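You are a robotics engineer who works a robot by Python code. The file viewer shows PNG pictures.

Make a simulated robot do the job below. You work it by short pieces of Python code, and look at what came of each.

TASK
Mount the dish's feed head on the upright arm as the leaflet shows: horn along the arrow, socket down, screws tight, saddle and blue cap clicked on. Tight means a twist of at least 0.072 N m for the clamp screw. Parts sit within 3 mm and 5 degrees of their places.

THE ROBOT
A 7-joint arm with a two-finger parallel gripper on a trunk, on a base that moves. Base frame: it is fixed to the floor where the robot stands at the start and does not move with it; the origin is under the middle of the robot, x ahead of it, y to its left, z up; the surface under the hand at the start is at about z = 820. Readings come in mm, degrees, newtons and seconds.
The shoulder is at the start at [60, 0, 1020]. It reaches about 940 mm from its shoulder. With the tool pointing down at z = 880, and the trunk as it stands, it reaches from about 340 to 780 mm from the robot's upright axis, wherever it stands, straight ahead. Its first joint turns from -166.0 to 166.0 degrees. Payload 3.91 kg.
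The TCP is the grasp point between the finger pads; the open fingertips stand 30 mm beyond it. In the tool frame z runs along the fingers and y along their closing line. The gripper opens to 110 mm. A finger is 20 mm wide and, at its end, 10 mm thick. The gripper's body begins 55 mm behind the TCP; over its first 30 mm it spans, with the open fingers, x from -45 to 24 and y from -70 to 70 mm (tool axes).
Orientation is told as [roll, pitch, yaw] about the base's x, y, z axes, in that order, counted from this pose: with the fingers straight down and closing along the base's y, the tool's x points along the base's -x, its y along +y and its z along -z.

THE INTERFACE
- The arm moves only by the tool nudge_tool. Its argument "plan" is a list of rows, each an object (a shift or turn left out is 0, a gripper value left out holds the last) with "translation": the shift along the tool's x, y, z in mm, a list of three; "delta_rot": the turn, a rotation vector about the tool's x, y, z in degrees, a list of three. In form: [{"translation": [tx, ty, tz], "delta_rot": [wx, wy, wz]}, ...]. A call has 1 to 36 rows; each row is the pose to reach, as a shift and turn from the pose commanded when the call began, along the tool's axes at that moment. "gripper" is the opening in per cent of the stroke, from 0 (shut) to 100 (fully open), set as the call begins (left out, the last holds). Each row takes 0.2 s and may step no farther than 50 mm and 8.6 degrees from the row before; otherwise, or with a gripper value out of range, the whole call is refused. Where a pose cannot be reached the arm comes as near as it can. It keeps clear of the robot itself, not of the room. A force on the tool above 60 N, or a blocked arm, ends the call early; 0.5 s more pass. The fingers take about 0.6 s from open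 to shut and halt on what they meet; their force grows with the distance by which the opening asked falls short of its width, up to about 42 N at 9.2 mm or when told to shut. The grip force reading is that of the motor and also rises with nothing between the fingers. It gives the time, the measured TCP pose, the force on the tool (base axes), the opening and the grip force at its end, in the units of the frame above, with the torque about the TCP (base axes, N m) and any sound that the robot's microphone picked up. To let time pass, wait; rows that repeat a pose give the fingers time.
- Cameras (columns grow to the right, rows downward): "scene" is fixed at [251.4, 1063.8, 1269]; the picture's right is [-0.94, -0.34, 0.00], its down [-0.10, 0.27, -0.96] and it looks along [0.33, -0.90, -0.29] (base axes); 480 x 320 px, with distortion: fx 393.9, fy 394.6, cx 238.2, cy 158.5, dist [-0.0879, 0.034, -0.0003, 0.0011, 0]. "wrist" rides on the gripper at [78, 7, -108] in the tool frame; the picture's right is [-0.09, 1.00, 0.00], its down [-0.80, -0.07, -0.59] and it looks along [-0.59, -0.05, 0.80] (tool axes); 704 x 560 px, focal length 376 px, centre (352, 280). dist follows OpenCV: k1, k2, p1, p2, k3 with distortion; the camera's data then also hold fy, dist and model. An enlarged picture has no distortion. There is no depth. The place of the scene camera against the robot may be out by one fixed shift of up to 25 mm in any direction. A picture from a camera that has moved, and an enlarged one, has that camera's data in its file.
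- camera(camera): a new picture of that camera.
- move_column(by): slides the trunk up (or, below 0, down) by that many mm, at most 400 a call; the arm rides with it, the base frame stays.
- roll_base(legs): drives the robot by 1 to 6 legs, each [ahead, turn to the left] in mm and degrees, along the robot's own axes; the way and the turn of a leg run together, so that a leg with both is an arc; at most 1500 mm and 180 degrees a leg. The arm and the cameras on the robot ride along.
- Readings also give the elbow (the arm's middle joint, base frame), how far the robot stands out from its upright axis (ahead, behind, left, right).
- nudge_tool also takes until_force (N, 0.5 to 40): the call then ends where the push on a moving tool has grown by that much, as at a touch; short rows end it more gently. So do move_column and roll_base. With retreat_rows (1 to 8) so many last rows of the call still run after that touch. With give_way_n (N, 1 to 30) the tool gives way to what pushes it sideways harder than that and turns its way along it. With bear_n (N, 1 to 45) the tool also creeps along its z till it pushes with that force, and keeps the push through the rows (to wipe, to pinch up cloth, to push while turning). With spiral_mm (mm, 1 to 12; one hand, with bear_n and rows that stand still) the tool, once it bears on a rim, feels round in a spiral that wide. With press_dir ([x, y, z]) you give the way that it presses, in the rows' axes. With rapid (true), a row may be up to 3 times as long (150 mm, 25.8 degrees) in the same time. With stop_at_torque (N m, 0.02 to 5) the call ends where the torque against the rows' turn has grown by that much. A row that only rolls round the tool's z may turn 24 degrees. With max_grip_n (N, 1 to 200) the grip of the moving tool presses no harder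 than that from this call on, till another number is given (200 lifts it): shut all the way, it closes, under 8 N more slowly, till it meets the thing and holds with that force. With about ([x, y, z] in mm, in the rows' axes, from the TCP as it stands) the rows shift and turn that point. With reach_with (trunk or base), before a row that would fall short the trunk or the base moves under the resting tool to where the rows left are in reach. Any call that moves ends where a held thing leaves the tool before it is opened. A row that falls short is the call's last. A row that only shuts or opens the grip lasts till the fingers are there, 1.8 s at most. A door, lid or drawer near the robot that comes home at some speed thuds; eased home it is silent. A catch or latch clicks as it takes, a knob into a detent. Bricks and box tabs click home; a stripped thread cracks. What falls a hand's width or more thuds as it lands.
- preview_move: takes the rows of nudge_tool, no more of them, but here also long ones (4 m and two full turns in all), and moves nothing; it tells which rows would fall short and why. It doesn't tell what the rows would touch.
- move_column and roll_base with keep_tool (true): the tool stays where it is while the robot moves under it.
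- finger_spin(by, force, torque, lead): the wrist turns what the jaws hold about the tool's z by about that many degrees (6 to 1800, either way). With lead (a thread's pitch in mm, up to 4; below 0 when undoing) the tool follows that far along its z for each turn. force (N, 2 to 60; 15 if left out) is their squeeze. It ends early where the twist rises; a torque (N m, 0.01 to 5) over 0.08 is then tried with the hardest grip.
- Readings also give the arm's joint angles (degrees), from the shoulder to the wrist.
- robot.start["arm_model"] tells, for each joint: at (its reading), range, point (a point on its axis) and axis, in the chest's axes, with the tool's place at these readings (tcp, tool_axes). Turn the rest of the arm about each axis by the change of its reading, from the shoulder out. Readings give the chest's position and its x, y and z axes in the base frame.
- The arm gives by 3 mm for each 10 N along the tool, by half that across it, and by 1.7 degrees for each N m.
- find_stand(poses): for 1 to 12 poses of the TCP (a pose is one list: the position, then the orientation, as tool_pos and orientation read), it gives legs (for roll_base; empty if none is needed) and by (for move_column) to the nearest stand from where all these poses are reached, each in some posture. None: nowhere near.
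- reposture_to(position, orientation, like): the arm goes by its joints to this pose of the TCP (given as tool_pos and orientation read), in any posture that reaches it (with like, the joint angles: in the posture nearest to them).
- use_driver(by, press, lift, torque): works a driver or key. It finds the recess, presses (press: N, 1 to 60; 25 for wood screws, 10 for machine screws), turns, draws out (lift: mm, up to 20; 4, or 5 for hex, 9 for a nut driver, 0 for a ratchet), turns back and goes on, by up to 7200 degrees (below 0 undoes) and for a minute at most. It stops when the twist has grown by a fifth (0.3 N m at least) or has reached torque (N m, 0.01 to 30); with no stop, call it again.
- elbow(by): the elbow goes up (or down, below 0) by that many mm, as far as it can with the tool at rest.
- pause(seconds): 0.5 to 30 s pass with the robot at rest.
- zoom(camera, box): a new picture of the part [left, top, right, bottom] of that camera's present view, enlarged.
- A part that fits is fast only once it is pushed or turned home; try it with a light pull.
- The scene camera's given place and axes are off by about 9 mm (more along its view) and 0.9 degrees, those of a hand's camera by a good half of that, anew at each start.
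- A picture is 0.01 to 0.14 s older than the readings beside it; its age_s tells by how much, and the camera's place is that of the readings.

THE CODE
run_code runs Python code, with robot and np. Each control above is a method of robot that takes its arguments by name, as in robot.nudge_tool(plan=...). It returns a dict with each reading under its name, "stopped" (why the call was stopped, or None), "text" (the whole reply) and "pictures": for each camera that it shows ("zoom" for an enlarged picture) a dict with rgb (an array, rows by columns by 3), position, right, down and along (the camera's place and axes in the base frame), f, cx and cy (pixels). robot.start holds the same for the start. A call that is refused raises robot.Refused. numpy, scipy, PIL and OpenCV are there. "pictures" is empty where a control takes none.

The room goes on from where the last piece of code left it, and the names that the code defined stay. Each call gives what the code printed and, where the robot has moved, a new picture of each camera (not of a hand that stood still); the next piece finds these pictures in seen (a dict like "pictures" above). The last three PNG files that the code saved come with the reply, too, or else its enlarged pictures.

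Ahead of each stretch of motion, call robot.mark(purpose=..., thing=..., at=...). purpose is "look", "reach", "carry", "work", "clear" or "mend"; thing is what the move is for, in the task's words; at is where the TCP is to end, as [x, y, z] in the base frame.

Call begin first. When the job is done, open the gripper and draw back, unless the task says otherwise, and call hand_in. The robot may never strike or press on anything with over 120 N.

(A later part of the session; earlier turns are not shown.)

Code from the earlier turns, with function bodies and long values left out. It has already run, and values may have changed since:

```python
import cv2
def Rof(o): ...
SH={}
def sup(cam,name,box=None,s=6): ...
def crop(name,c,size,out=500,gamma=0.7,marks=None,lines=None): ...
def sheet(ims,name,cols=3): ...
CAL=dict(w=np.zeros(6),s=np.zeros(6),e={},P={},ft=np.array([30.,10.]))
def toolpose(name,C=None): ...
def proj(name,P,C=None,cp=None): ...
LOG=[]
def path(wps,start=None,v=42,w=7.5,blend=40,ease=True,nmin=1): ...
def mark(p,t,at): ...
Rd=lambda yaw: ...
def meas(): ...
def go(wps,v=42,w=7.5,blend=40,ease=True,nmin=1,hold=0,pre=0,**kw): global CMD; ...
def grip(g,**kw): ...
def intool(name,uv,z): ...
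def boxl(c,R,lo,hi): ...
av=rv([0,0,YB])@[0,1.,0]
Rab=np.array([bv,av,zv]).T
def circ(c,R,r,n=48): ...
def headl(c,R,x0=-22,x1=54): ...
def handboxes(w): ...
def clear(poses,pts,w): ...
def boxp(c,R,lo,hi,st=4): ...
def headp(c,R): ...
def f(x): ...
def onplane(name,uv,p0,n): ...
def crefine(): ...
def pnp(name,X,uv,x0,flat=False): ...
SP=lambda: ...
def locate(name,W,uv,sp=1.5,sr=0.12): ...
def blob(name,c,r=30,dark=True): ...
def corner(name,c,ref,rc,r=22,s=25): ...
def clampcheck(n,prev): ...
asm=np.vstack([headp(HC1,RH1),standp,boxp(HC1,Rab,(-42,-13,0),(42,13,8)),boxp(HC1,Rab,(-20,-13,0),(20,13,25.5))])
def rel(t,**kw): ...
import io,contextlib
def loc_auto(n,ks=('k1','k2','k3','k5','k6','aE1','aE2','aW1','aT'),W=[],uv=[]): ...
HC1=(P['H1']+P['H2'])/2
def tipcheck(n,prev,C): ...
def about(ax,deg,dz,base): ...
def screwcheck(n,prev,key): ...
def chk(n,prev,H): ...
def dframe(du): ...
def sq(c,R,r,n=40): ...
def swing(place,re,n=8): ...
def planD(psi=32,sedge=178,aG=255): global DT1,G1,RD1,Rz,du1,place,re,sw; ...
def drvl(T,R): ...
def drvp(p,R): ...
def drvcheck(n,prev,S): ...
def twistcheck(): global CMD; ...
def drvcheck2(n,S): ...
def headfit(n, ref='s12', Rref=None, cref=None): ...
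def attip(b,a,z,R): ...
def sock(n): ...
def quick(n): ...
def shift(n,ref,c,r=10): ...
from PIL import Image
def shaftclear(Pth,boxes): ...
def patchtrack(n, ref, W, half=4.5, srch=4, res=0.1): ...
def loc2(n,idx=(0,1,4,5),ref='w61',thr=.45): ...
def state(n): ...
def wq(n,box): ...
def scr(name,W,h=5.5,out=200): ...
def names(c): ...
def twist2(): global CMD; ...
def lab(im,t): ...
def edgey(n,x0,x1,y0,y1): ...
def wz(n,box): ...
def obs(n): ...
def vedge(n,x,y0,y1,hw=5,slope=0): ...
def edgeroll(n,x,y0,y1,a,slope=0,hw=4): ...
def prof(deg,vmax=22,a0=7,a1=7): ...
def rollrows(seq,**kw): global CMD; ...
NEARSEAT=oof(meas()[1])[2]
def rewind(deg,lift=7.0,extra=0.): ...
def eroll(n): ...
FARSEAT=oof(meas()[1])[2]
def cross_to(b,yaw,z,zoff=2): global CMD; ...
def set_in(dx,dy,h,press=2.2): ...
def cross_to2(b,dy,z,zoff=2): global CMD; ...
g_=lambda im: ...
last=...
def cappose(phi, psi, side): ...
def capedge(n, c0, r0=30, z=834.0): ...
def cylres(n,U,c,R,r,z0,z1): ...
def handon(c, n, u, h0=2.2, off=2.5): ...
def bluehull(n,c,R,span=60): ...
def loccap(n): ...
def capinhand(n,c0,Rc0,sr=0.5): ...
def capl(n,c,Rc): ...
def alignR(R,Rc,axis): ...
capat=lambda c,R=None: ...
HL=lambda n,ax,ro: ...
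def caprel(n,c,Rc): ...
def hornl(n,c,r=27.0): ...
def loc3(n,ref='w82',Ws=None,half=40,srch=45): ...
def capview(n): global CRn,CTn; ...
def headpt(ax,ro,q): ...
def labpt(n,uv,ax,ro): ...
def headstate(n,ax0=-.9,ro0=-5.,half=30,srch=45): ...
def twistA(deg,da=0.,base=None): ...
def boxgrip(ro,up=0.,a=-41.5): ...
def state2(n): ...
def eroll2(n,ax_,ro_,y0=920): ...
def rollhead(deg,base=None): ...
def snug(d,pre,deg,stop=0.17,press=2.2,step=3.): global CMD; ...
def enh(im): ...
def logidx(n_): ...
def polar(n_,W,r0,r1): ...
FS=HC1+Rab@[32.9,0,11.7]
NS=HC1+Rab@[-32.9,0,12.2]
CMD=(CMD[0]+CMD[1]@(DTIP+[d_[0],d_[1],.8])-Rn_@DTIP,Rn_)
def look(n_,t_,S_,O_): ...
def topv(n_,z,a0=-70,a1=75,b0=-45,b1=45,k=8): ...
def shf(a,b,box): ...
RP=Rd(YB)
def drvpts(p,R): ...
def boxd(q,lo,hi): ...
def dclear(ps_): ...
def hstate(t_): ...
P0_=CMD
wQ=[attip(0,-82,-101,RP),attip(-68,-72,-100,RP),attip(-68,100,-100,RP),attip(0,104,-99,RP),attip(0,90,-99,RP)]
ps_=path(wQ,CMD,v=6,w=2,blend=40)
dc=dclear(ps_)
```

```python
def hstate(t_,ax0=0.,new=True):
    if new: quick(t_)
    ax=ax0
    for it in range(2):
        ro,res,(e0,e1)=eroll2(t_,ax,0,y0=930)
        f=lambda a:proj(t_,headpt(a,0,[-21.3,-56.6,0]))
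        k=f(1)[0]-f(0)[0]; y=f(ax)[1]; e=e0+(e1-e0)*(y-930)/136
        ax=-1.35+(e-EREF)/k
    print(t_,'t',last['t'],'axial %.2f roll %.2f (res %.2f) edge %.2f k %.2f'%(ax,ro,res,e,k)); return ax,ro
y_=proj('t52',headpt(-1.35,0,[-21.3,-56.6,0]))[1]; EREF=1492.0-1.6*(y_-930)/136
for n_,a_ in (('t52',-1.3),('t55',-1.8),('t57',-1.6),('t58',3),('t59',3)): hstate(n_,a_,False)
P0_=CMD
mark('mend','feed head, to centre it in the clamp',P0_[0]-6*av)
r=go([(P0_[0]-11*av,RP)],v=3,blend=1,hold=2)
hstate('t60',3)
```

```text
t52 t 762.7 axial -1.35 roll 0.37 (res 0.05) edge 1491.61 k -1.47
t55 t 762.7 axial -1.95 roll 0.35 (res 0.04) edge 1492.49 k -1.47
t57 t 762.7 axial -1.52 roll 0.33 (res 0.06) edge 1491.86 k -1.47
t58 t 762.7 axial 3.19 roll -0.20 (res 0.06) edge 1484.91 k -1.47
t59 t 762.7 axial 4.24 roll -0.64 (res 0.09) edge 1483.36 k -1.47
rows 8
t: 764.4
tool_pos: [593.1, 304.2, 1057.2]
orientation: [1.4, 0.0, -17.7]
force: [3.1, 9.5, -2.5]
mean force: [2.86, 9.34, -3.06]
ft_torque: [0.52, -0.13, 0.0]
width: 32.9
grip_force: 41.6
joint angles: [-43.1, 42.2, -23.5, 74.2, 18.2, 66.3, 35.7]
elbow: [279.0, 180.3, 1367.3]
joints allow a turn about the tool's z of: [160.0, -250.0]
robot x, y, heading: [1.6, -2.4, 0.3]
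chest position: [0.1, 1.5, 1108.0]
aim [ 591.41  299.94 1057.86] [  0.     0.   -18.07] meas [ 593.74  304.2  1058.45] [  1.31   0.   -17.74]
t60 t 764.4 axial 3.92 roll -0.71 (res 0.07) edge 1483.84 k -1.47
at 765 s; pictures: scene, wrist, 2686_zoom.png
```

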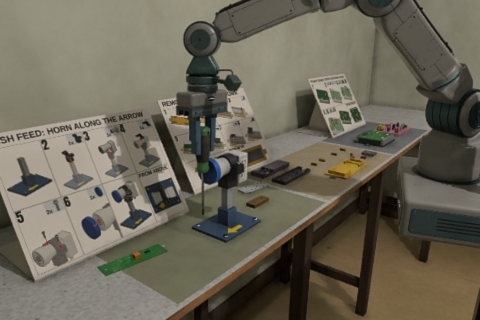

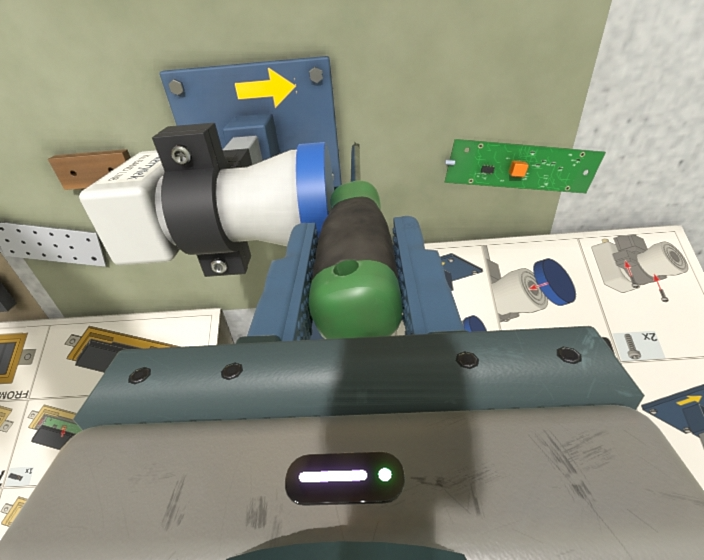

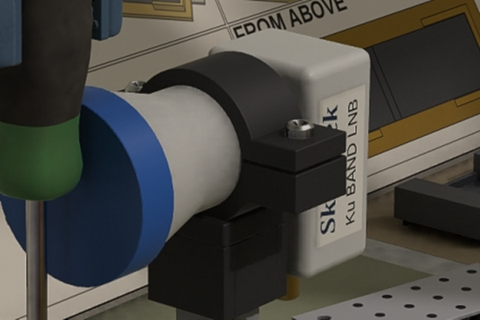

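```python
mark('mend','feed head, to centre it in the clamp',P0_[0]-10*av)
r=go([(P0_[0]-14.7*av,RP)],v=1.3,blend=1,ease=False,hold=1)
hstate('t61',1)
```

```text
rows 4
t: 765.7
tool_pos: [592.7, 301.4, 1059.4]
orientation: [1.6, 0.0, -17.7]
force: [5.0, 12.6, -0.1]
ft_torque: [0.65, -0.21, 0.0]
width: 32.9
grip_force: 42.5
joint angles: [-43.0, 41.7, -23.5, 75.0, 18.3, 65.6, 35.3]
elbow: [275.2, 180.5, 1370.6]
joints allow a turn about the tool's z of: [160.0, -250.0]
robot x, y, heading: [1.6, -2.4, 0.2]
chest position: [0.2, 1.8, 1108.0]
aim [ 590.26  296.42 1057.86] [  0.     0.   -18.07] meas [ 592.49  302.58 1059.1 ] [  1.58  -0.01 -17.76]
t61 t 765.7 axial 2.21 roll -0.66 (res 0.08) edge 1486.36 k -1.47
at 766 s; pictures: scene, wrist, 2690_zoom.png
```

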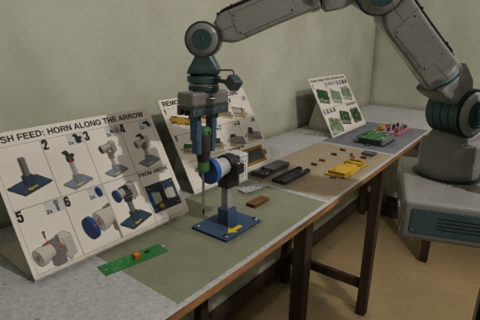

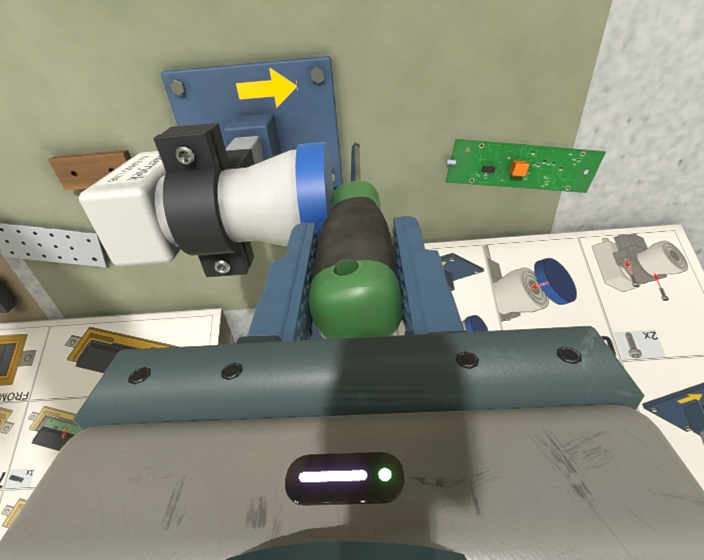

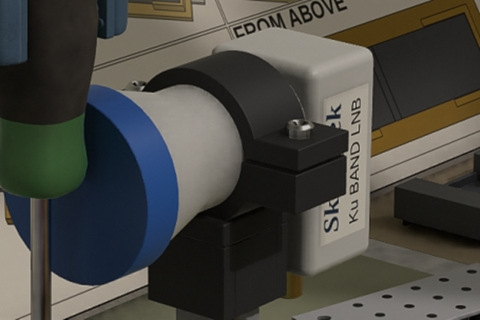

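```python
hstate('t62',1.5)
```

```text
t62 t 765.7 axial -2.69 roll -0.52 (res 0.08) edge 1493.58 k -1.47
at 769 s; pictures: 2692_zoom.png
```

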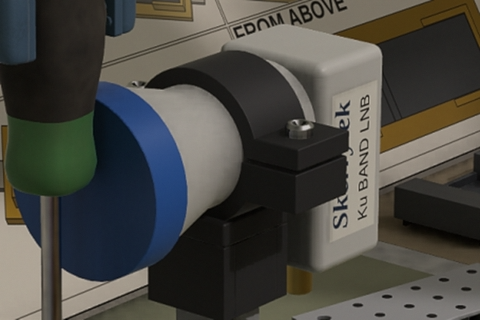

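```python
ax_,ro_=hstate('t63',-2.7)
BXS=[((-22,-57.5+ax_-1,-50),(22,-22,22)),((-25,-14,-25),(25,14,26)),((-43,-14,-25),(43,14,13)),((-32,18,-32),(32,68.5+ax_,32))]
wQ=[attip(0,96,-99,RP),attip(-68,88,-100,RP),attip(-68,-84,-100,RP),attip(0,-96,-101,RP),attip(0,-76.5+ax_,-101,RP)]
ps_=path(wQ,CMD,v=6,w=2,blend=40); dc=dclear(ps_); print(dc)
assert dc[6:].min()>2.5
mark('mend','feed head, to centre it in the clamp',wQ[-1][0])
r=go(wQ,v=24,blend=40,hold=1)
sup('wrist','w98',[240,60,560,280]); CAL['e']['w98']=np.zeros(6)
hstate('t64',-2.7)
sheet([crop('w98',(2250,1050),700,700,.6),crop('t64',(1400,1000),260,700,.6)],'b.png',2)
Image.fromarray(np.vstack([np.hstack([scr(n_,W_,7,300) for n_ in ['w95','w96','w97','w98']]) for W_ in (NS,FS)]).astype(np.uint8)).save('cmp.png')
```

```text
t63 t 765.7 axial -3.68 roll -0.35 (res 0.06) edge 1495.05 k -1.47
[-0.6  4.2 10.  13.3 14.5 14.8 14.6 14.2 13.7 13.8 14.5 15.4 16.5 17.5 18.6 19.8 21.1 22.  22.3 22.3 21.4 17.6 14.5 12.4 11.6 11.6 11.6 11.6 11.6 11.6 12.5
 14.7 17.9 21.8 26.1 30.7 31.6 30.3 28.7 27.1 25.4 23.5 21.5 19.5 17.7 16.3 15.9 16.4 16.9 16.9 15.5 10.5  6.5  4.6]
rows 16
t: 775.7
tool_pos: [541.5, 147.4, 1056.0]
orientation: [0.2, 0.1, -18.0]
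force: [-1.1, -0.5, -0.3]
ft_torque: [-0.03, 0.04, 0.01]
width: 32.9
grip_force: 41.6
joint angles: [-37.8, 27.8, -27.5, 100.3, 15.4, 55.5, 22.1]
elbow: [233.3, 117.3, 1428.0]
joints allow a turn about the tool's z of: [190.0, -260.0]
robot x, y, heading: [1.6, -2.3, 0.2]
chest position: [1.6, -0.1, 1108.0]
aim [ 542.03  148.61 1055.86] [  0.     0.   -18.07] meas [ 542.32  147.36 1055.71] [  0.09   0.09 -17.95]
t64 t 775.7 axial -3.82 roll -0.35 (res 0.05) edge 1495.25 k -1.47
at 776 s; pictures: scene, wrist, b.png, cmp.png
```

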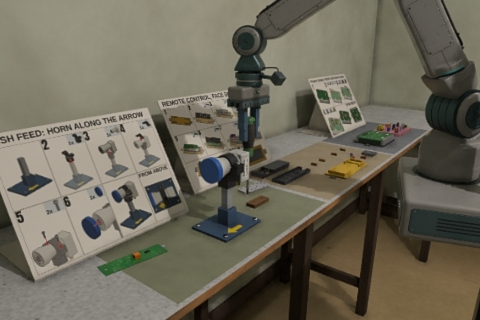

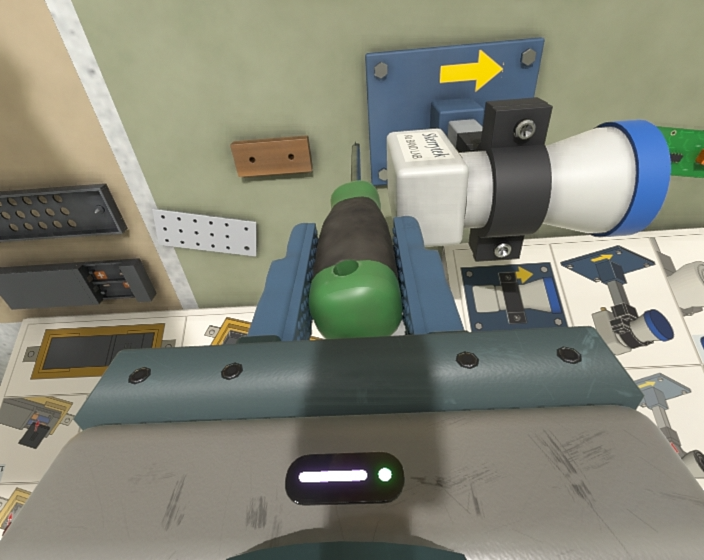

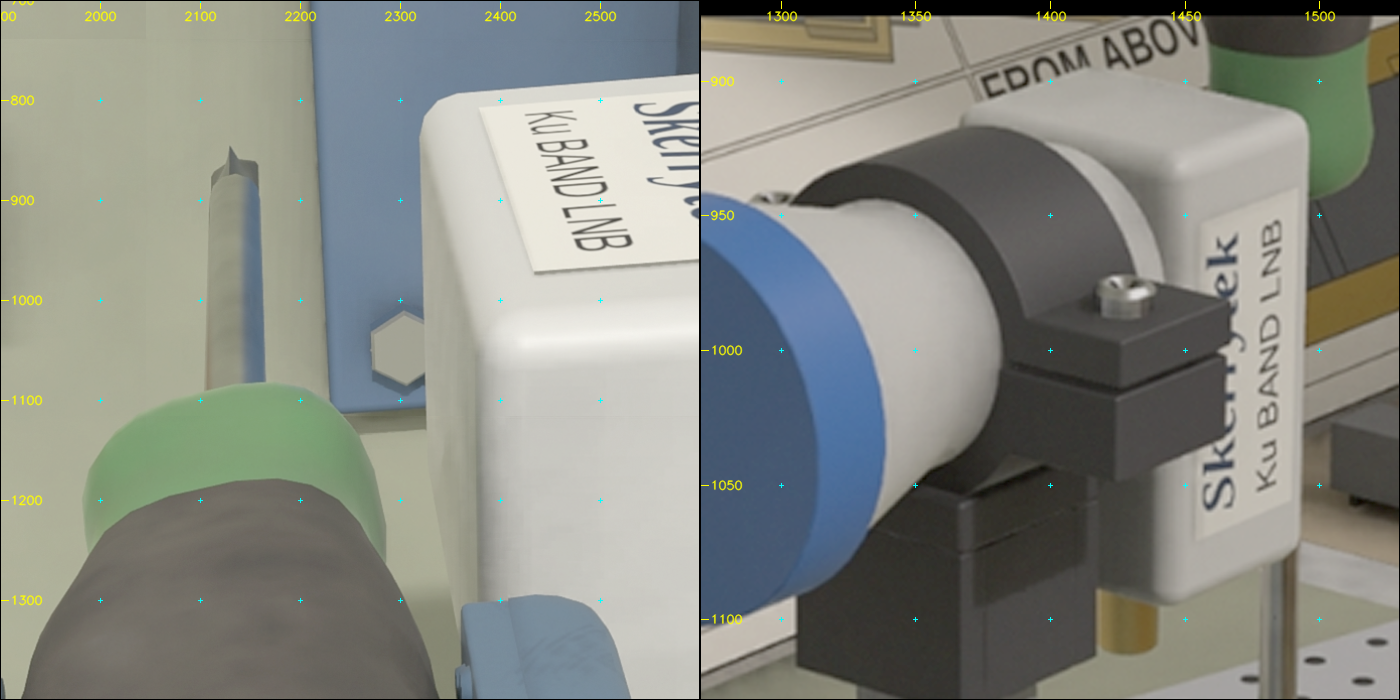

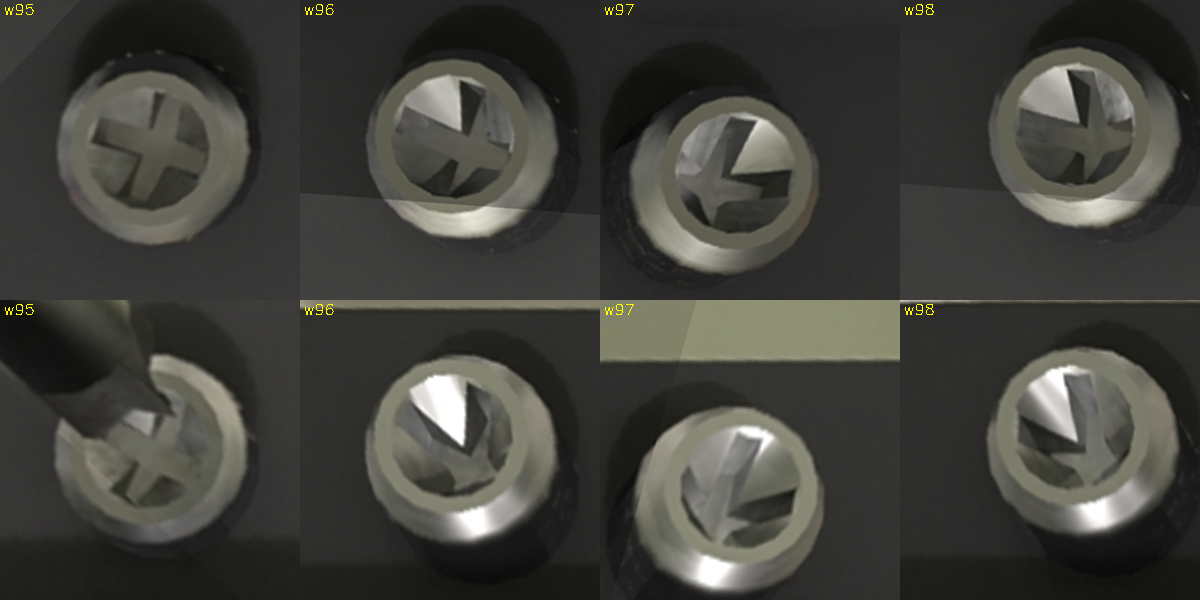

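```python
DTIP=np.array([-1.1,0.,177.5])
P0_=CMD
wB=[attip(0,-88,-99,RP),attip(8,-88,-30,Rd(0)),attip(40,-80,27,Rd(25)),attip(40,-4,32,Rd(52)),attip(32.9,0,17.5,Rd(57))]
BXS=[((-22,-60,-50),(22,-20,22)),((-25,-14,-25),(25,14,26)),((-43,-14,-25),(43,14,8)),((-32,18,-32),(32,70,32))]
dc=dclear(path(wB,(P0_[0]+10*av,RP),v=6,w=2,blend=22)); print(dc); assert dc[3:].min()>3.5
mark('mend','feed head, to centre it in the clamp',P0_[0]+10.3*av)
s_=10.; hist=[]
with contextlib.redirect_stdout(io.StringIO()):
    r=go([(P0_[0]+s_*av,RP)],v=3,blend=1); axp=-3.82; still=0
    for it in range(60):
        ax_,ro_=hstate('tt',axp); v_=ax_-axp; axp=ax_; hist.append((round(s_,1),round(ax_,2),ro_,round(float(np.array(last['force'])@av),1),last['t']))
        if ax_+max(0,min(v_,.5))>-0.55 or s_>21: break
        still=still+1 if v_<0.1 else 0
        if still>=1:
            s_+=float(np.clip(-0.55*ax_,.7,2.)); r=go([(P0_[0]+s_*av,RP)],v=3,blend=1,ease=False); still=0
    mark('mend','far clamp screw',wB[-1][0])
r=go(wB,v=24,w=8,blend=22,hold=1)
print(hist)
hstate('t65',0)
look('w99','t65',FS,NS)
```

```text
[ 0.2  4.9 10.2 12.9 14.1 15.  15.7 16.3 18.  20.6 24.  24.7 24.6 24.3 23.9 23.5 23.  22.4 21.7 21.1 20.7 20.6 20.7 20.5 20.  19.1 18.  17.  16.2 15.8 16.
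 16.1 16.2 16.4 16.5 16.7 14.8 12.7 12.  11.1  9.6  7.3  5.6  4.7]
rows 14
t: 783.4
tool_pos: [598.6, 213.9, 1174.9]
orientation: [0.1, -0.1, 56.9]
force: [0.6, -0.6, 0.1]
ft_torque: [-0.01, -0.05, 0.02]
width: 32.9
grip_force: 42.1
joint angles: [-29.5, 31.6, -13.0, 70.6, 7.0, 78.5, -39.9]
elbow: [264.6, 108.1, 1415.8]
joints allow a turn about the tool's z of: [240.0, -140.0]
robot x, y, heading: [1.6, -2.4, 0.2]
chest position: [-0.5, -1.7, 1108.2]
aim [ 598.96  214.38 1174.36] [ 0.  0. 57.] meas [ 598.28  213.6  1175.31] [ 0.04 -0.07 56.87]
[(10.0, np.float64(-3.49), -0.36, -4.6, 777.2), (10.0, np.float64(-3.48), -0.37, -4.6, 777.2), (11.9, np.float64(-2.81), -0.29, -6.7, 777.9), (11.9, np.float64(-2.76), -0.32, -6.7, 777.9), (13.4, np.float64(-2.18), -0.38, -8.0, 778.7), (13.4, np.float64(-2.11), -0.4, -8.0, 778.7), (14.6, np.float64(-1.42), -0.42, -9.0, 779.3), (14.6, np.float64(-1.29), -0.43, -9.0, 779.3), (14.6, np.float64(-1.22), -0.41, -9.0, 779.3), (15.3, np.float64(-0.59), -0.45, -7.2, 779.9)]
t65 t 783.4 axial -0.47 roll -0.61 (res 0.06) edge 1490.30 k -1.47
t65 t 783.4 socket edge 1434.43 far top 941.35 near top 972.72
(-0.61, 0.05, [1491.2, 1487.6])
tip [32.44 -0.94 18.62] [array([2133.46,  855.64]), array([2632.28,  675.96])]
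at 783 s; pictures: scene, wrist, b.png
```

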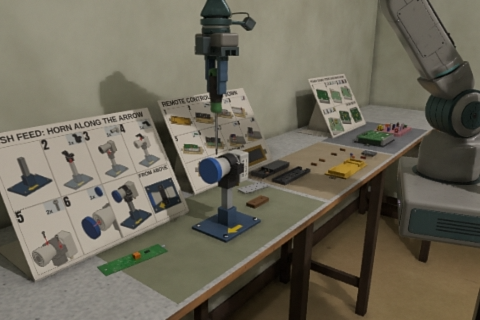

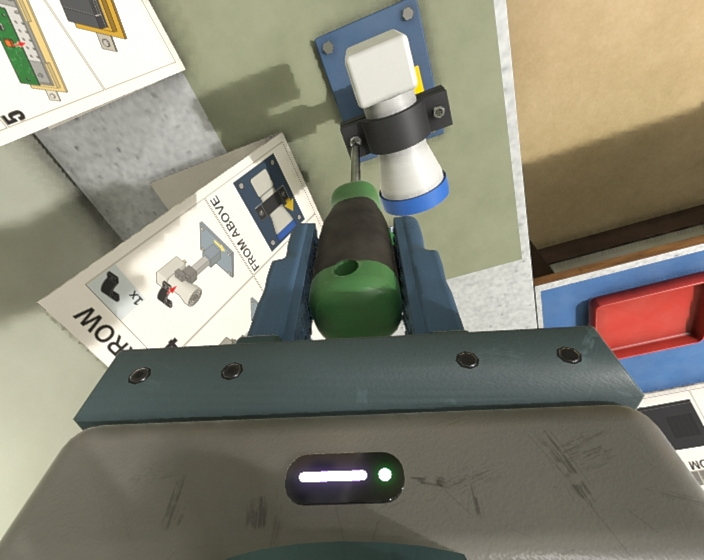

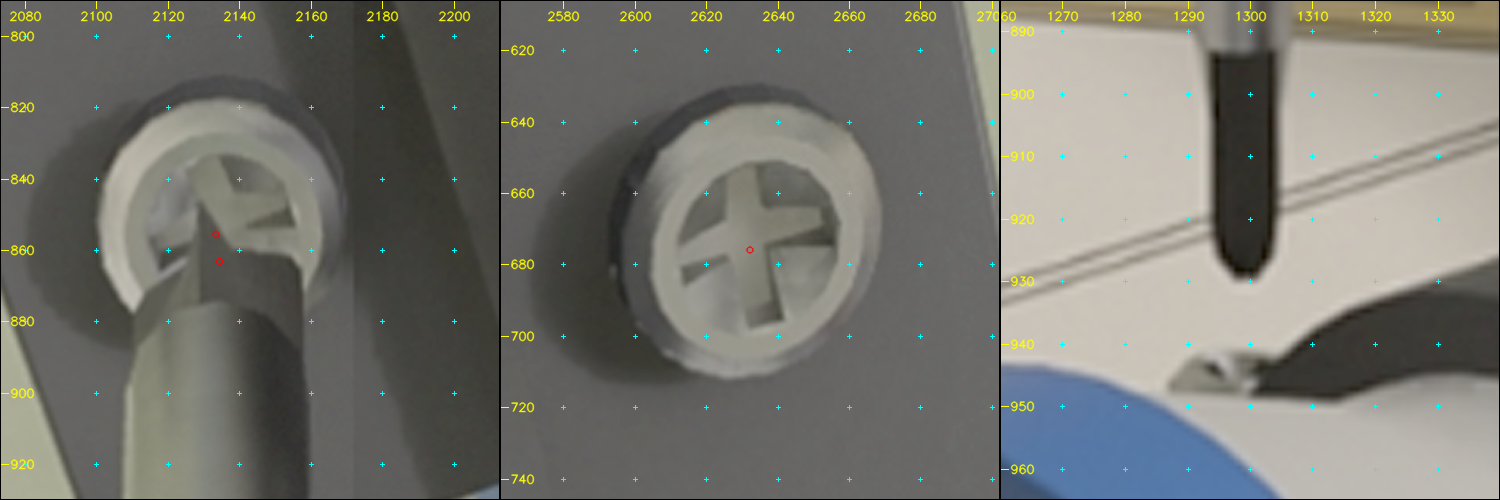

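```python
def tighten(d,pre,maxdeg,stop=0.12,want=0.125,press=2.2,step=10.):
    global CMD,last
    ab=[float(x) for x in DTIP]; dx,dy,h=[float(x) for x in d]; zi=h+3.3+press; out=[]
    seq=[(h*.45,pre*.6),(h-1.2,pre),(h+1.5,pre),(zi-1,pre),(zi,pre+3)]+[(zi+a/360,pre+a) for a in np.arange(9,maxdeg+.1,step)]
    r=robot.nudge_tool(plan=[dict(translation=[dx,dy,float(z)],delta_rot=[0,0,float(a)]) for z,a in seq],about=ab,stop_at_torque=stop); out.append(r)
    for it in range(5):
        if r['ft_torque'][2]>=want or r["joints allow a turn about the tool's z of"][0]<20: break
        dz=max(0,(7-r['force'][2])*.3); a=9 if it==0 else 15
        r=robot.nudge_tool(plan=[dict(translation=[0,0,float(dz)],delta_rot=[0,0,a*k/3]) for k in (1,2,3)],about=ab); out.append(r)
    out.append(robot.nudge_tool(plan=[dict(translation=[0,0,-z],delta_rot=[0,0,-a]) for z,a in ((3.,1.5),(8.,2.),(12.,2.))],about=ab))
    for r in out:
        LOG.append({k:v for k,v in r.items() if k!='pictures'}); last=r
        print(r['t'],'tip',((np.array(r['tool_pos'])+Rof(r['orientation'])@DTIP-HC1)@Rab).round(1),'yaw',r['orientation'][2],'F',r['force'],'T',r['ft_torque'],r['stopped'],[l for l in r['text'].split('\n') if 'heard' in l])
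    CMD=meas()
mark('mend','far clamp screw',attip(32.9,0,8.3,Rd(-30))[0])
tighten([-0.45,0.,5.8],-4,215)
hstate('t66',-.5)
sup('wrist','w100',[240,0,480,180]); CAL['e']['w100']=np.zeros(6)
hstate('t67',-.5)
Image.fromarray(np.vstack([np.hstack([scr(n_,W_,7,300) for n_ in ['w99','w100']]) for W_ in (NS,FS)]).astype(np.uint8)).save('cmp.png')
```

```text
788.9 tip [31.8 -1.   8.4] yaw -147.7 F [-0.3, -0.5, 4.6] T [-0.03, 0.14, 0.05] None []
789.8 tip [32.9 -2.2  9.2] yaw -156.7 F [-0.5, 0.2, 6.1] T [-0.05, 0.17, 0.04] None []
790.9 tip [31.2 -1.6  8.3] yaw -172.0 F [-1.2, 0.5, 8.0] T [0.1, 0.21, 0.03] None []
791.8 tip [33.6  0.3 15.5] yaw -169.8 F [-0.1, -0.1, -0.1] T [-0.02, -0.01, 0.0] None []
t66 t 791.8 axial -2.02 roll 1.81 (res 0.07) edge 1492.59 k -1.47
t67 t 791.8 axial -2.03 roll 1.85 (res 0.07) edge 1492.62 k -1.47
at 793 s; pictures: scene, wrist, cmp.png
```

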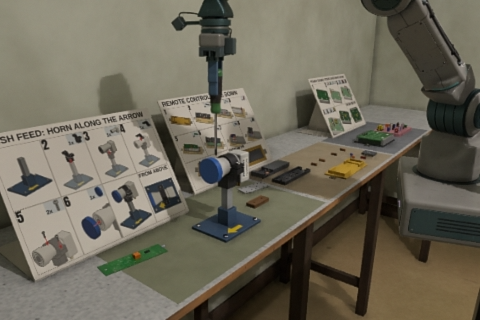

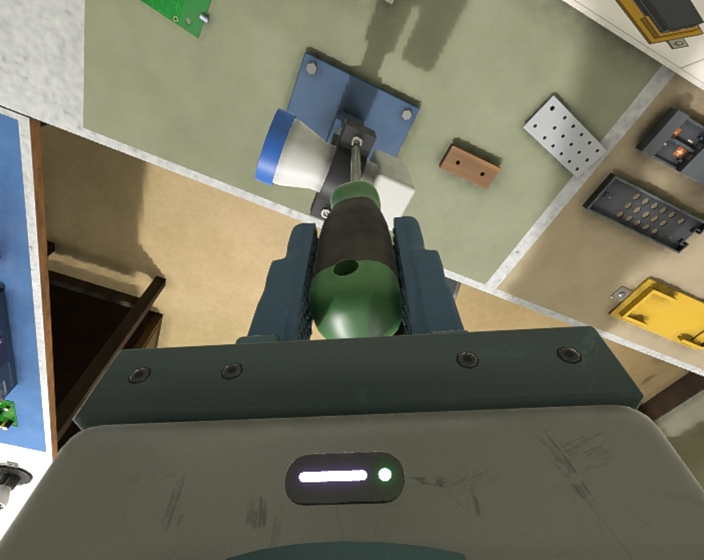

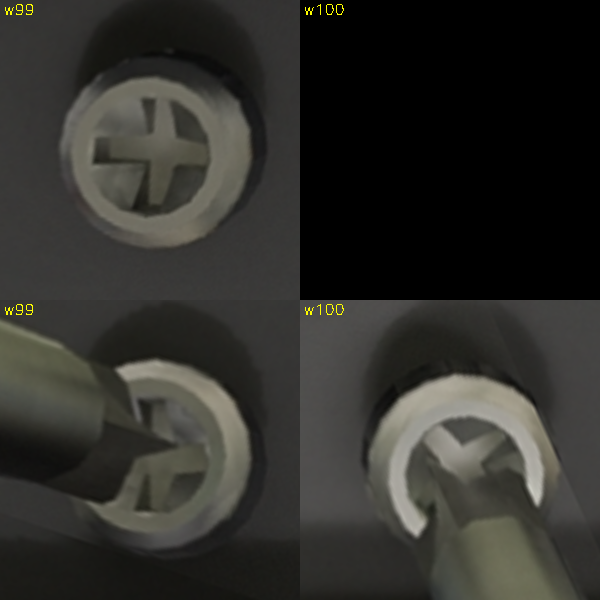

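```python
tn=[k for k in SH if k[0]=='t' and k[1:].isdigit()]
for n_ in tn:
    try:
        sn=shf('t46',n_,(1412,979,1444,995)); se=shf('t46',n_,(1392,990,1440,1012))
        print(n_,'far top %.2f'%edgey(n_,1298,1301,936,946),'near head',sn,'near ear',se)
    except Exception as e: print(n_,'fail')
sheet([crop(n_,(1360,975),200,600,.6) for n_ in ('t46','t65','t67')],'a.png',3)
wz('w101',[290,180,360,240]); 
Image.fromarray(np.hstack([scr(n_,NS,8,400) for n_ in ['w99','w101']]).astype(np.uint8)).save('cmp.png')
```

```text
near head (array([-0.3 ,  0.07], dtype=float32), 0.958) near ear (array([-2.39,  0.27], dtype=float32), 0.964)
t6 far top 941.83 near head (array([-0.28,  0.09], dtype=float32), 0.958) near ear (array([-2.45,  0.29], dtype=float32), 0.964)
t7 far top 941.84 near head (array([-0.29,  0.09], dtype=float32), 0.958) near ear (array([-2.39,  0.29], dtype=float32), 0.965)
t8 far top 942.16 near head (array([-0.32,  0.04], dtype=float32), 0.967) near ear (array([-2.7 ,  0.48], dtype=float32), 0.953)
t9 far top 941.84 near head (array([-0.29,  0.1 ], dtype=float32), 0.958) near ear (array([-2.36,  0.29], dtype=float32), 0.962)
t10 far top 941.92 near head (array([-0.18,  0.05], dtype=float32), 0.963) near ear (array([-2.39,  0.39], dtype=float32), 0.959)
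t11 far top 941.93 near head (array([0.  , 0.11], dtype=float32), 0.982) near ear (array([-2.64,  0.53], dtype=float32), 0.994)
t12 far top 941.74 near head (array([-0.24, -0.79], dtype=float32), 0.984) near ear (array([-1.8 , -0.44], dtype=float32), 0.904)
t13 far top 941.89 near head (array([-0.14, -0.86], dtype=float32), 0.984) near ear (array([-2.31, -0.34], dtype=float32), 0.928)
t14 far top 941.73 near head (array([-0.36, -2.  ], dtype=float32), 0.88) near ear (array([-0.94, -2.35], dtype=float32), 0.914)
t15 far top 941.71 near head (array([-0.18, -2.66], dtype=float32), 0.912) near ear (array([-1.42, -2.32], dtype=float32), 0.913)
t16 far top 941.77 near head (array([-0.19, -2.65], dtype=float32), 0.911) near ear (array([-1.69, -2.3 ], dtype=float32), 0.934)
t17 far top 941.83 near head (array([-0.02, -2.68], dtype=float32), 0.883) near ear (array([-3.59, -1.76], dtype=float32), 0.981)
t18 far top 941.78 near head (array([-0.11, -2.66], dtype=float32), 0.898) near ear (array([-3.54, -1.91], dtype=float32), 0.968)
t19 far top 941.77 near head (array([-0.13, -2.63], dtype=float32), 0.911) near ear (array([-2.34, -1.92], dtype=float32), 0.95)
t20 far top 941.77 near head (array([-0.15, -2.58], dtype=float32), 0.911) near ear (array([-1.67, -2.18], dtype=float32), 0.946)
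t21 far top 941.79 near head (array([-0.3 , -2.56], dtype=float32), 0.91) near ear (array([-0.79, -2.33], dtype=float32), 0.901)
t23 far top 941.35 near head (array([-0.48, -1.86], dtype=float32), 0.829) near ear (array([-1.53, -2.34], dtype=float32), 0.919)
t24 far top 940.92 near head (array([-0.48, -2.04], dtype=float32), 0.867) near ear (array([-2.34, -2.27], dtype=float32), 0.932)
t25 far top 942.50 near head (array([-0.51, -2.09], dtype=float32), 0.87) near ear (array([-2.61, -2.19], dtype=float32), 0.953)
t26 far top 942.62 near head (array([-0.48, -1.91], dtype=float32), 0.819) near ear (array([-3.  , -2.12], dtype=float32), 0.969)
t27 far top 942.98 near head (array([-0.29, -2.73], dtype=float32), 0.906) near ear (array([-2.98, -2.15], dtype=float32), 0.969)
t28 far top 943.10 near head (array([-0.26, -2.03], dtype=float32), 0.83) near ear (array([-2.09, -2.75], dtype=float32), 0.964)
t29 far top 942.98 near head (array([-0.28, -2.9 ], dtype=float32), 0.881) near ear (array([-2.34, -2.86], dtype=float32), 0.963)
t30 far top 944.86 near head (array([-0.52, -2.05], dtype=float32), 0.814) near ear (array([-2.67, -2.37], dtype=float32), 0.895)
t31 far top 941.29 near head (array([-0.67, -2.06], dtype=float32), 0.823) near ear (array([-0.64, -3.05], dtype=float32), 0.958)
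t32 far top 941.28 near head (array([-0.59, -2.02], dtype=float32), 0.834) near ear (array([ 0.31, -2.42], dtype=float32), 0.866)
t33 far top 941.30 near head (array([-0.58, -1.95], dtype=float32), 0.83) near ear (array([ 0.1 , -2.29], dtype=float32), 0.894)
t34 far top 941.32 near head (array([-0.57, -2.01], dtype=float32), 0.819) near ear (array([-0.08, -2.72], dtype=float32), 0.954)
t35 far top 941.33 near head (array([-0.41, -0.87], dtype=float32), 0.871) near ear (array([-0.21, -1.37], dtype=float32), 0.92)
t36 far top 941.35 near head (array([-0.41, -0.92], dtype=float32), 0.868) near ear (array([-0.32, -1.66], dtype=float32), 0.957)
t37 far top 941.28 near head (array([0.12, 0.04], dtype=float32), 0.995) near ear (array([0.76, 0.38], dtype=float32), 0.954)
t38 far top 941.16 near head (array([0.08, 0.22], dtype=float32), 0.993) near ear (array([1.13, 0.27], dtype=float32), 0.965)
t39 far top 943.49 near head (array([-0.05,  0.04], dtype=float32), 0.998) near ear (array([1.01, 0.08], dtype=float32), 0.989)
t40 far top 944.44 near head (array([-0.12, -0.01], dtype=float32), 0.998) near ear (array([ 0.26, -0.02], dtype=float32), 0.977)
t41 far top 944.70 near head (array([-0.11, -0.03], dtype=float32), 0.997) near ear (array([ 0.32, -0.08], dtype=float32), 0.966)
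t42 far top 944.39 near head (array([-0.11,  0.06], dtype=float32), 0.996) near ear (array([ 0.6 , -0.19], dtype=float32), 0.972)
t43 far top 944.58 near head (array([-0.09, -0.02], dtype=float32), 0.997) near ear (array([ 0.35, -0.08], dtype=float32), 0.96)
t44 far top 944.68 near head (array([-0.21,  0.  ], dtype=float32), 0.996) near ear (array([-0.09, -0.06], dtype=float32), 0.995)
t45 far top 944.90 near head (array([-0.11, -0.05], dtype=float32), 0.997) near ear (array([-0.06, -0.07], dtype=float32), 0.992)
t46 far top 941.92 near head (array([ 0., -0.], dtype=float32), 1.0) near ear (array([-0., -0.], dtype=float32), 1.0)
t47 far top 941.72 near head (array([-0.08, -0.01], dtype=float32), 0.996) near ear (array([-0.11,  0.  ], dtype=float32), 0.994)
t48 far top 941.99 near head (array([-0.18,  0.12], dtype=float32), 0.995) near ear (array([0.08, 0.05], dtype=float32), 0.994)
t49 far top 942.15 near head (array([-0.27,  0.07], dtype=float32), 0.989) near ear (array([-0.48,  0.02], dtype=float32), 0.949)
t50 far top 942.14 near head (array([-0.23,  0.14], dtype=float32), 0.988) near ear (array([-0.48,  0.09], dtype=float32), 0.958)
t51 far top 941.98 near head (array([-0.08,  0.14], dtype=float32), 0.984) near ear (array([-0.19, -0.09], dtype=float32), 0.981)
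t52 far top 941.85 near head (array([-0.05,  0.06], dtype=float32), 0.987) near ear (array([-0.21, -0.13], dtype=float32), 0.983)
t53 far top 941.23 near head (array([-0.39,  0.08], dtype=float32), 0.934) near ear (array([ 0.11, -0.82], dtype=float32), 0.986)
t54 far top 941.51 near head (array([-0.35, -0.02], dtype=float32), 0.928) near ear (array([-0.33, -0.67], dtype=float32), 0.977)
t55 far top 941.48 near head (array([-0.32, -0.01], dtype=float32), 0.905) near ear (array([-0.26, -0.65], dtype=float32), 0.981)
t56 far top 941.50 near head (array([-0.37,  0.01], dtype=float32), 0.908) near ear (array([-0.36, -0.56], dtype=float32), 0.978)
t57 far top 941.47 near head (array([-0.41,  0.05], dtype=float32), 0.919) near ear (array([-0.5 , -0.37], dtype=float32), 0.913)
t58 far top 941.47 near head (array([-0.4 , -0.01], dtype=float32), 0.924) near ear (array([-3.15,  0.55], dtype=float32), 0.926)
t59 far top 941.70 near head (array([-0.34,  0.07], dtype=float32), 0.927) near ear (array([-2.5 ,  0.35], dtype=float32), 0.958)
t60 far top 941.67 near head (array([-0.21,  0.06], dtype=float32), 0.91) near ear (array([-1.69, -0.05], dtype=float32), 0.993)
t61 far top 941.68 near head (array([-0.23,  0.05], dtype=float32), 0.904) near ear (array([ 0.34, -0.82], dtype=float32), 0.97)
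t62 far top 941.66 near head (array([-0.26, -0.01], dtype=float32), 0.894) near ear (array([ 0.21, -0.93], dtype=float32), 0.984)
t63 far top 941.68 near head (array([-0.3 ,  0.01], dtype=float32), 0.895) near ear (array([ 0.15, -0.92], dtype=float32), 0.99)
t64 far top 941.43 near head (array([-0.41,  0.02], dtype=float32), 0.901) near ear (array([ 0.05, -0.8 ], dtype=float32), 0.991)
t65 far top 941.42 near head (array([-0.36,  0.02], dtype=float32), 0.898) near ear (array([-2.05,  0.08], dtype=float32), 0.989)
t66 far top 942.47 near head (array([-0.51, -1.1 ], dtype=float32), 0.963) near ear (array([-1.07, -1.38], dtype=float32), 0.898)
t67 far top 942.40 near head (array([-0.41, -1.17], dtype=float32), 0.964) near ear (array([-0.88, -1.72], dtype=float32), 0.976)
at 793 s; pictures: a.png, cmp.png
```

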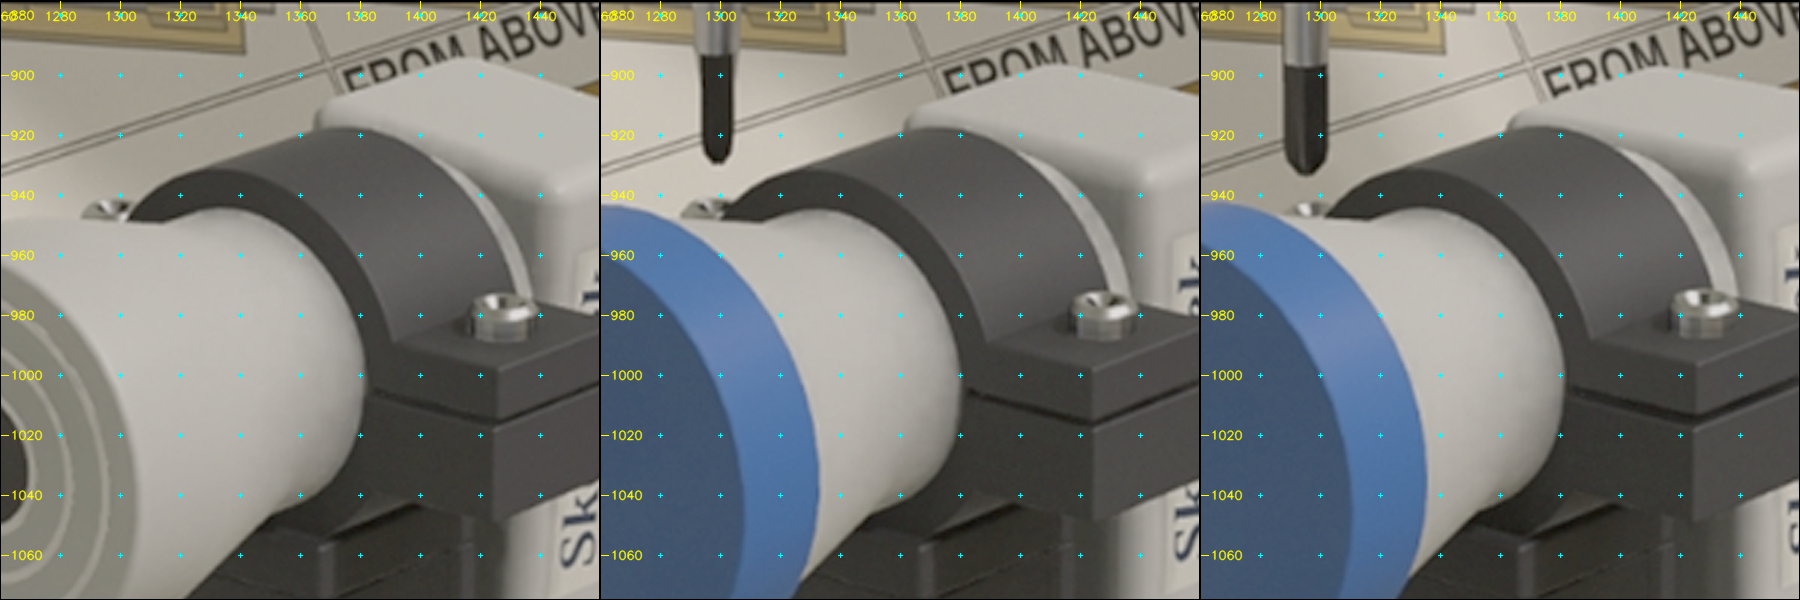

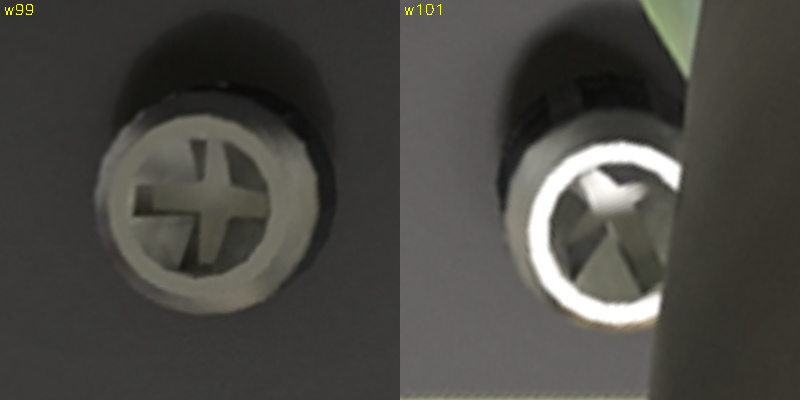

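```python
for i,r_ in list(enumerate(LOG))[62:99]:
    ex=[l for l in r_['text'].split('\n') if not l.startswith(('t:','tool_pos','orientation','force','ft_torque','width','grip_force','joint','elbow','trunk','robot x','stands','chest'))]
    print(i, r_['t'], np.round(r_['tool_pos'],1), np.round(r_['orientation'],1), 'F',np.round(r_['force'],1), 'T',np.round(r_['ft_torque'],3), ' | '.join(ex)[:200])
for n_ in tn[:7]:
    try:
        sn=shf('t46',n_,(1412,979,1444,995)); se=shf('t46',n_,(1392,990,1440,1012))
        print(n_,'far top %.2f'%edgey(n_,1298,1301,936,946),'near head',sn,'near ear',se)
    except Exception as e: print(n_,'fail')
print([k for k in SH if k[0]=='s'], NEARSEAT, FARSEAT)
```

```text
62 124.5 [ 600.3  214.  1187.2] [-0.1 -0.1 62. ] F [-0.2  0.2 -0.5] T [0.01 0.   0.02] 
63 125.7 [ 600.7  214.1 1176.2] [-0.1  0.  62. ] F [ 0.8 -0.2 -0.9] T [-0.01  0.    0.  ] 
64 183.7 [ 599.4  214.1 1173. ] [  -0.3    0.5 -145.2] F [-0.4  0.  -0.8] T [0.02 0.01 0.01] turned: 989.0
65 217.2 [ 599.   213.7 1164.7] [ -0.2   0.3 -67.5] F [ 1.1 -0.5 -0.6] T [ 0.03 -0.04 -0.05] turned: 726.0 | stopped: the twist has grown
66 218.8 [ 598.8  213.3 1164.7] [  0.    0.4 -71.7] F [-0.3 -0.2 -0.2] T [ 0.01 -0.02  0.  ] stopped in row 7: the torque grew by the amount asked; the commanded pose is now the measured one
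67 221.3 [ 535.1  234.2 1177.6] [  0.3  -0.1 -11.6] F [-0.5 -0.3 -1.4] T [ 0.03  0.02 -0.02] 
68 221.8 [ 534.4  233.8 1175.9] [  0.3   0.  -11.6] F [ 0.   0.3 -0.9] T [0.03 0.   0.05] 
69 280.0 [ 536.1  235.8 1172. ] [  -0.1    0.3 -143.1] F [ 0.   0.  -0.6] T [-0.02  0.01  0.  ] turned: 898.0
70 301.4 [ 536.8  236.8 1166. ] [ -0.1   0.4 110.4] F [-0.2 -0.1  0.1] T [ 0.   -0.08  0.03] turned: 280.0 | stopped: the twist has grown
71 313.4 [ 536.3  235.2 1165.8] [-0.5  0.4 80.5] F [-1.6  1.2  6.2] T [-0.07  0.09  0.02] 
72 323.2 [ 515.2  201.  1102. ] [-3.4  0.  72. ] F [ 0.1  0.3 -1.1] T [ 0.02  0.02 -0.02] 
73 326.4 [ 519.   198.2 1102.7] [-2.8 -0.2 72. ] F [-2.7  0.6 -2. ] T [ 0.13  0.46 -0.01] 
74 333.9 [ 523.3  197.8 1102.2] [-1.9 -0.3 71.9] F [-5.6  1.6 -1.6] T [0.34 0.98 0.03] 
75 336.1 [ 538.3  232.6 1177.7] [ 0.3 -0.3 61.9] F [ 0.6  1.1 -0.6] T [-0.03 -0.01  0.03] 
76 338.7 [ 600.3  214.6 1174.4] [0.  0.4 0. ] F [ 0.3 -0.1 -1.3] T [-0.02 -0.01 -0.01] 
77 393.2 [ 600.7  214.8 1169.6] [  0.   -0.3 175.8] F [-0.3  0.2 -0.3] T [ 0.   -0.03  0.01] turned: -533.0
78 395.5 [ 543.4  148.2 1152.1] [ -4.3  -0.1 161.9] F [-0.6 -0.7 -1.5] T [ 0.01 -0.03  0.02] 
79 397.6 [ 547.6  156.8 1153.2] [ -4.2  -0.1 162. ] F [ 0.   0.3 -1.2] T [-0.07  0.03 -0.01] mean force: [-0.05, -0.31, -1.16]
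80 399.9 [ 514.5  204.3 1102.4] [ -0.3   4.3 161.9] F [ 0.9 -0.2  0. ] T [ 0.01 -0.01  0.  ] 
81 401.8 [ 521.1  201.8 1102. ] [ -0.3   4.3 161.9] F [ 0.   0.9 -0.7] T [ 0.02  0.04 -0.01] mean force: [0.1, 0.25, -0.63]
82 406.5 [ 522.4  202.2 1104.1] [ -0.2   4.1 162. ] F [ 0.7 -0.2 -1. ] T [0.02 0.05 0.  ] mean force: [-0.62, 0.65, -1.32]
83 409.7 [ 594.6  302.8 1150.5] [  2.6  -0.2 162. ] F [-0.7  0.3 -0.6] T [ 0.04  0.   -0.06] 
84 411.1 [ 592.3  300.7 1151.2] [  2.6  -0.2 162. ] F [-0.5  0.8 -0.2] T [ 0.01 -0.01  0.  ] mean force: [0.24, 0.62, -1.02]
85 412.6 [ 591.5  298.3 1151.5] [  2.8   0.2 162.1] F [-0.3  1.3 -0.8] T [ 0.14 -0.07  0.01] mean force: [0.08, 0.51, -1.02]
86 414.9 [ 537.4  236.  1173.7] [  0.1   0.1 162.1] F [ 0.1  0.  -1. ] T [ 0.02  0.   -0.02] 
87 441.1 [ 533.9  235.3 1165.6] [   0.7    0.6 -119.9] F [0.7 0.  0.9] T [ 0.01 -0.05 -0.01] turned: 210.0 | stopped: the twist has grown
88 442.6 [ 535.7  236.9 1165.7] [   0.3   -0.2 -120.9] F [ 0.1 -0.4  0.4] T [-0.03  0.04  0.19] stopped in row 5: the torque grew by the amount asked; the commanded pose is now the measured one
89 445.5 [ 538.1  235.1 1187.2] [ -0.2   0.3 166.2] F [-0.3 -0.2 -1.3] T [0.02 0.   0.01] out of reach, approached as far as the arm can: row 12 (row 12: joint 6, 7 at its end (1 is at the shoulder); short by 2.0 mm and 4.0 degrees)
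90 449.8 [ 598.8  215.1 1175.7] [ -0.4  -0.3 -62.5] F [ 0.  -0.1 -0.8] T [-0.01  0.03 -0.01] 
91 488.7 [ 600.3  213.9 1165.1] [-0.3  0.4 -6. ] F [ 0.2 -0.6 -0.2] T [-0.05 -0.07 -0.02] turned: 339.0 | stopped: the twist has grown
92 497.3 [ 598.7  217.  1164.7] [ -0.4   0.  -26.9] F [ 0.7 -0.8  8.1] T [-0.11 -0.05  0.01] 
93 503.1 [ 600.6  215.  1165.6] [ -0.1   0.4 -38.8] F [-0.7 -0.1  0.4] T [-0.02  0.    0.02] stopped in row 9: the torque grew by the amount asked; the commanded pose is now the measured one
94 504.6 [ 601.1  214.8 1165.1] [ -0.3   0.2 -41.5] F [-0.4  0.1  0.5] T [ 0.03 -0.01 -0.01] stopped in row 6: the torque grew by the amount asked; the commanded pose is now the measured one
95 505.7 [ 600.7  215.8 1174. ] [ -0.2   0.2 -41.5] F [ 0.2 -0.3 -1. ] T [ 0.    0.01 -0.01] 
96 515.2 [ 535.8  234.1 1172.3] [  0.   -0.1 -10.3] F [ 0.6 -0.1 -0.8] T [0.   0.01 0.03] 
97 517.0 [ 537.3  236.6 1166.1] [ -0.3  -0.1 -10.3] F [-0.9 -1.2  3.8] T [-0.1   0.14  0.  ] 
98 524.0 [ 536.9  236.1 1165.3] [ -0.1  -0.1 -30.2] F [ 0.5 -0.2  0.7] T [-0.1   0.01  0.16] stopped in row 12: the torque grew by the amount asked; the commanded pose is now the measured one
t1 far top 944.88 near head (array([-0.36,  0.05], dtype=float32), 0.93) near ear (array([-2.11,  0.14], dtype=float32), 0.989)
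t2 far top 944.86 near head (array([-0.35,  0.04], dtype=float32), 0.93) near ear (array([-2.16,  0.13], dtype=float32), 0.987)
t3 far top 944.28 near head (array([-0.31,  0.05], dtype=float32), 0.958) near ear (array([-2.27,  0.18], dtype=float32), 0.979)
t4 far top 941.86 near head (array([-0.3 ,  0.07], dtype=float32), 0.958) near ear (array([-2.44,  0.28], dtype=float32), 0.96)
t5 far top 941.84 near head (array([-0.3 ,  0.07], dtype=float32), 0.958) near ear (array([-2.39,  0.27], dtype=float32), 0.964)
t6 far top 941.83 near head (array([-0.28,  0.09], dtype=float32), 0.958) near ear (array([-2.45,  0.29], dtype=float32), 0.964)
t7 far top 941.84 near head (array([-0.29,  0.09], dtype=float32), 0.958) near ear (array([-2.39,  0.29], dtype=float32), 0.965)
['s0', 's0h', 's1', 's3', 's5', 's6', 's7', 's8', 's10', 's11', 's12', 's13', 's16', 's18', 's21', 's25', 's28', 's32', 's34', 's38', 's_', 's42', 's43', 's44', 's45', 's47', 's48', 's49', 's51', 's52', 's54', 's55', 's56', 's57', 's58', 's59', 's60', 's61', 's63', 's40', 's41', 's42b', 's46', 's50', 's53'] -30.220828420469456 -25.6435774758738
at 793 s; pictures: none, as the robot has not moved
```

```python
ns_=['t10','t21','t23','t24','t25','t26','t27','t28','t29','t31','t46','t52','t65','t66','t67']
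ims_=[]
for n_ in ns_:
    im=cv2.resize(SH[n_]['rgb'][934:954,1283:1311],None,fx=12,fy=12,interpolation=cv2.INTER_CUBIC).copy()
    cv2.line(im,(0,(942-934)*12),(60,(942-934)*12),(255,0,0),1); cv2.line(im,(250,(942-934)*12),(336,(942-934)*12),(255,0,0),1); cv2.putText(im,n_,(3,16),0,.6,(0,0,255),1); ims_.append(im)
Image.fromarray(np.vstack([np.hstack(ims_[i:i+5]) for i in (0,5,10)])).save('a.png')
print(last['joint angles'],last["joints allow a turn about the tool's z of"])
tp_,Rt_=toolpose('w100')
sheet([crop('w100',(2143,860),140,500,.6,marks=[proj('w100',FS),proj('w100',tp_+Rt_@DTIP)]),crop('t67',(1300,925),80,500,.6)],'b.png',2)
```

```text
[-53.7, 43.2, -60.6, 70.4, 36.9, 85.8, 168.2] [10.0, -360.0]
at 793 s; pictures: a.png, b.png
```

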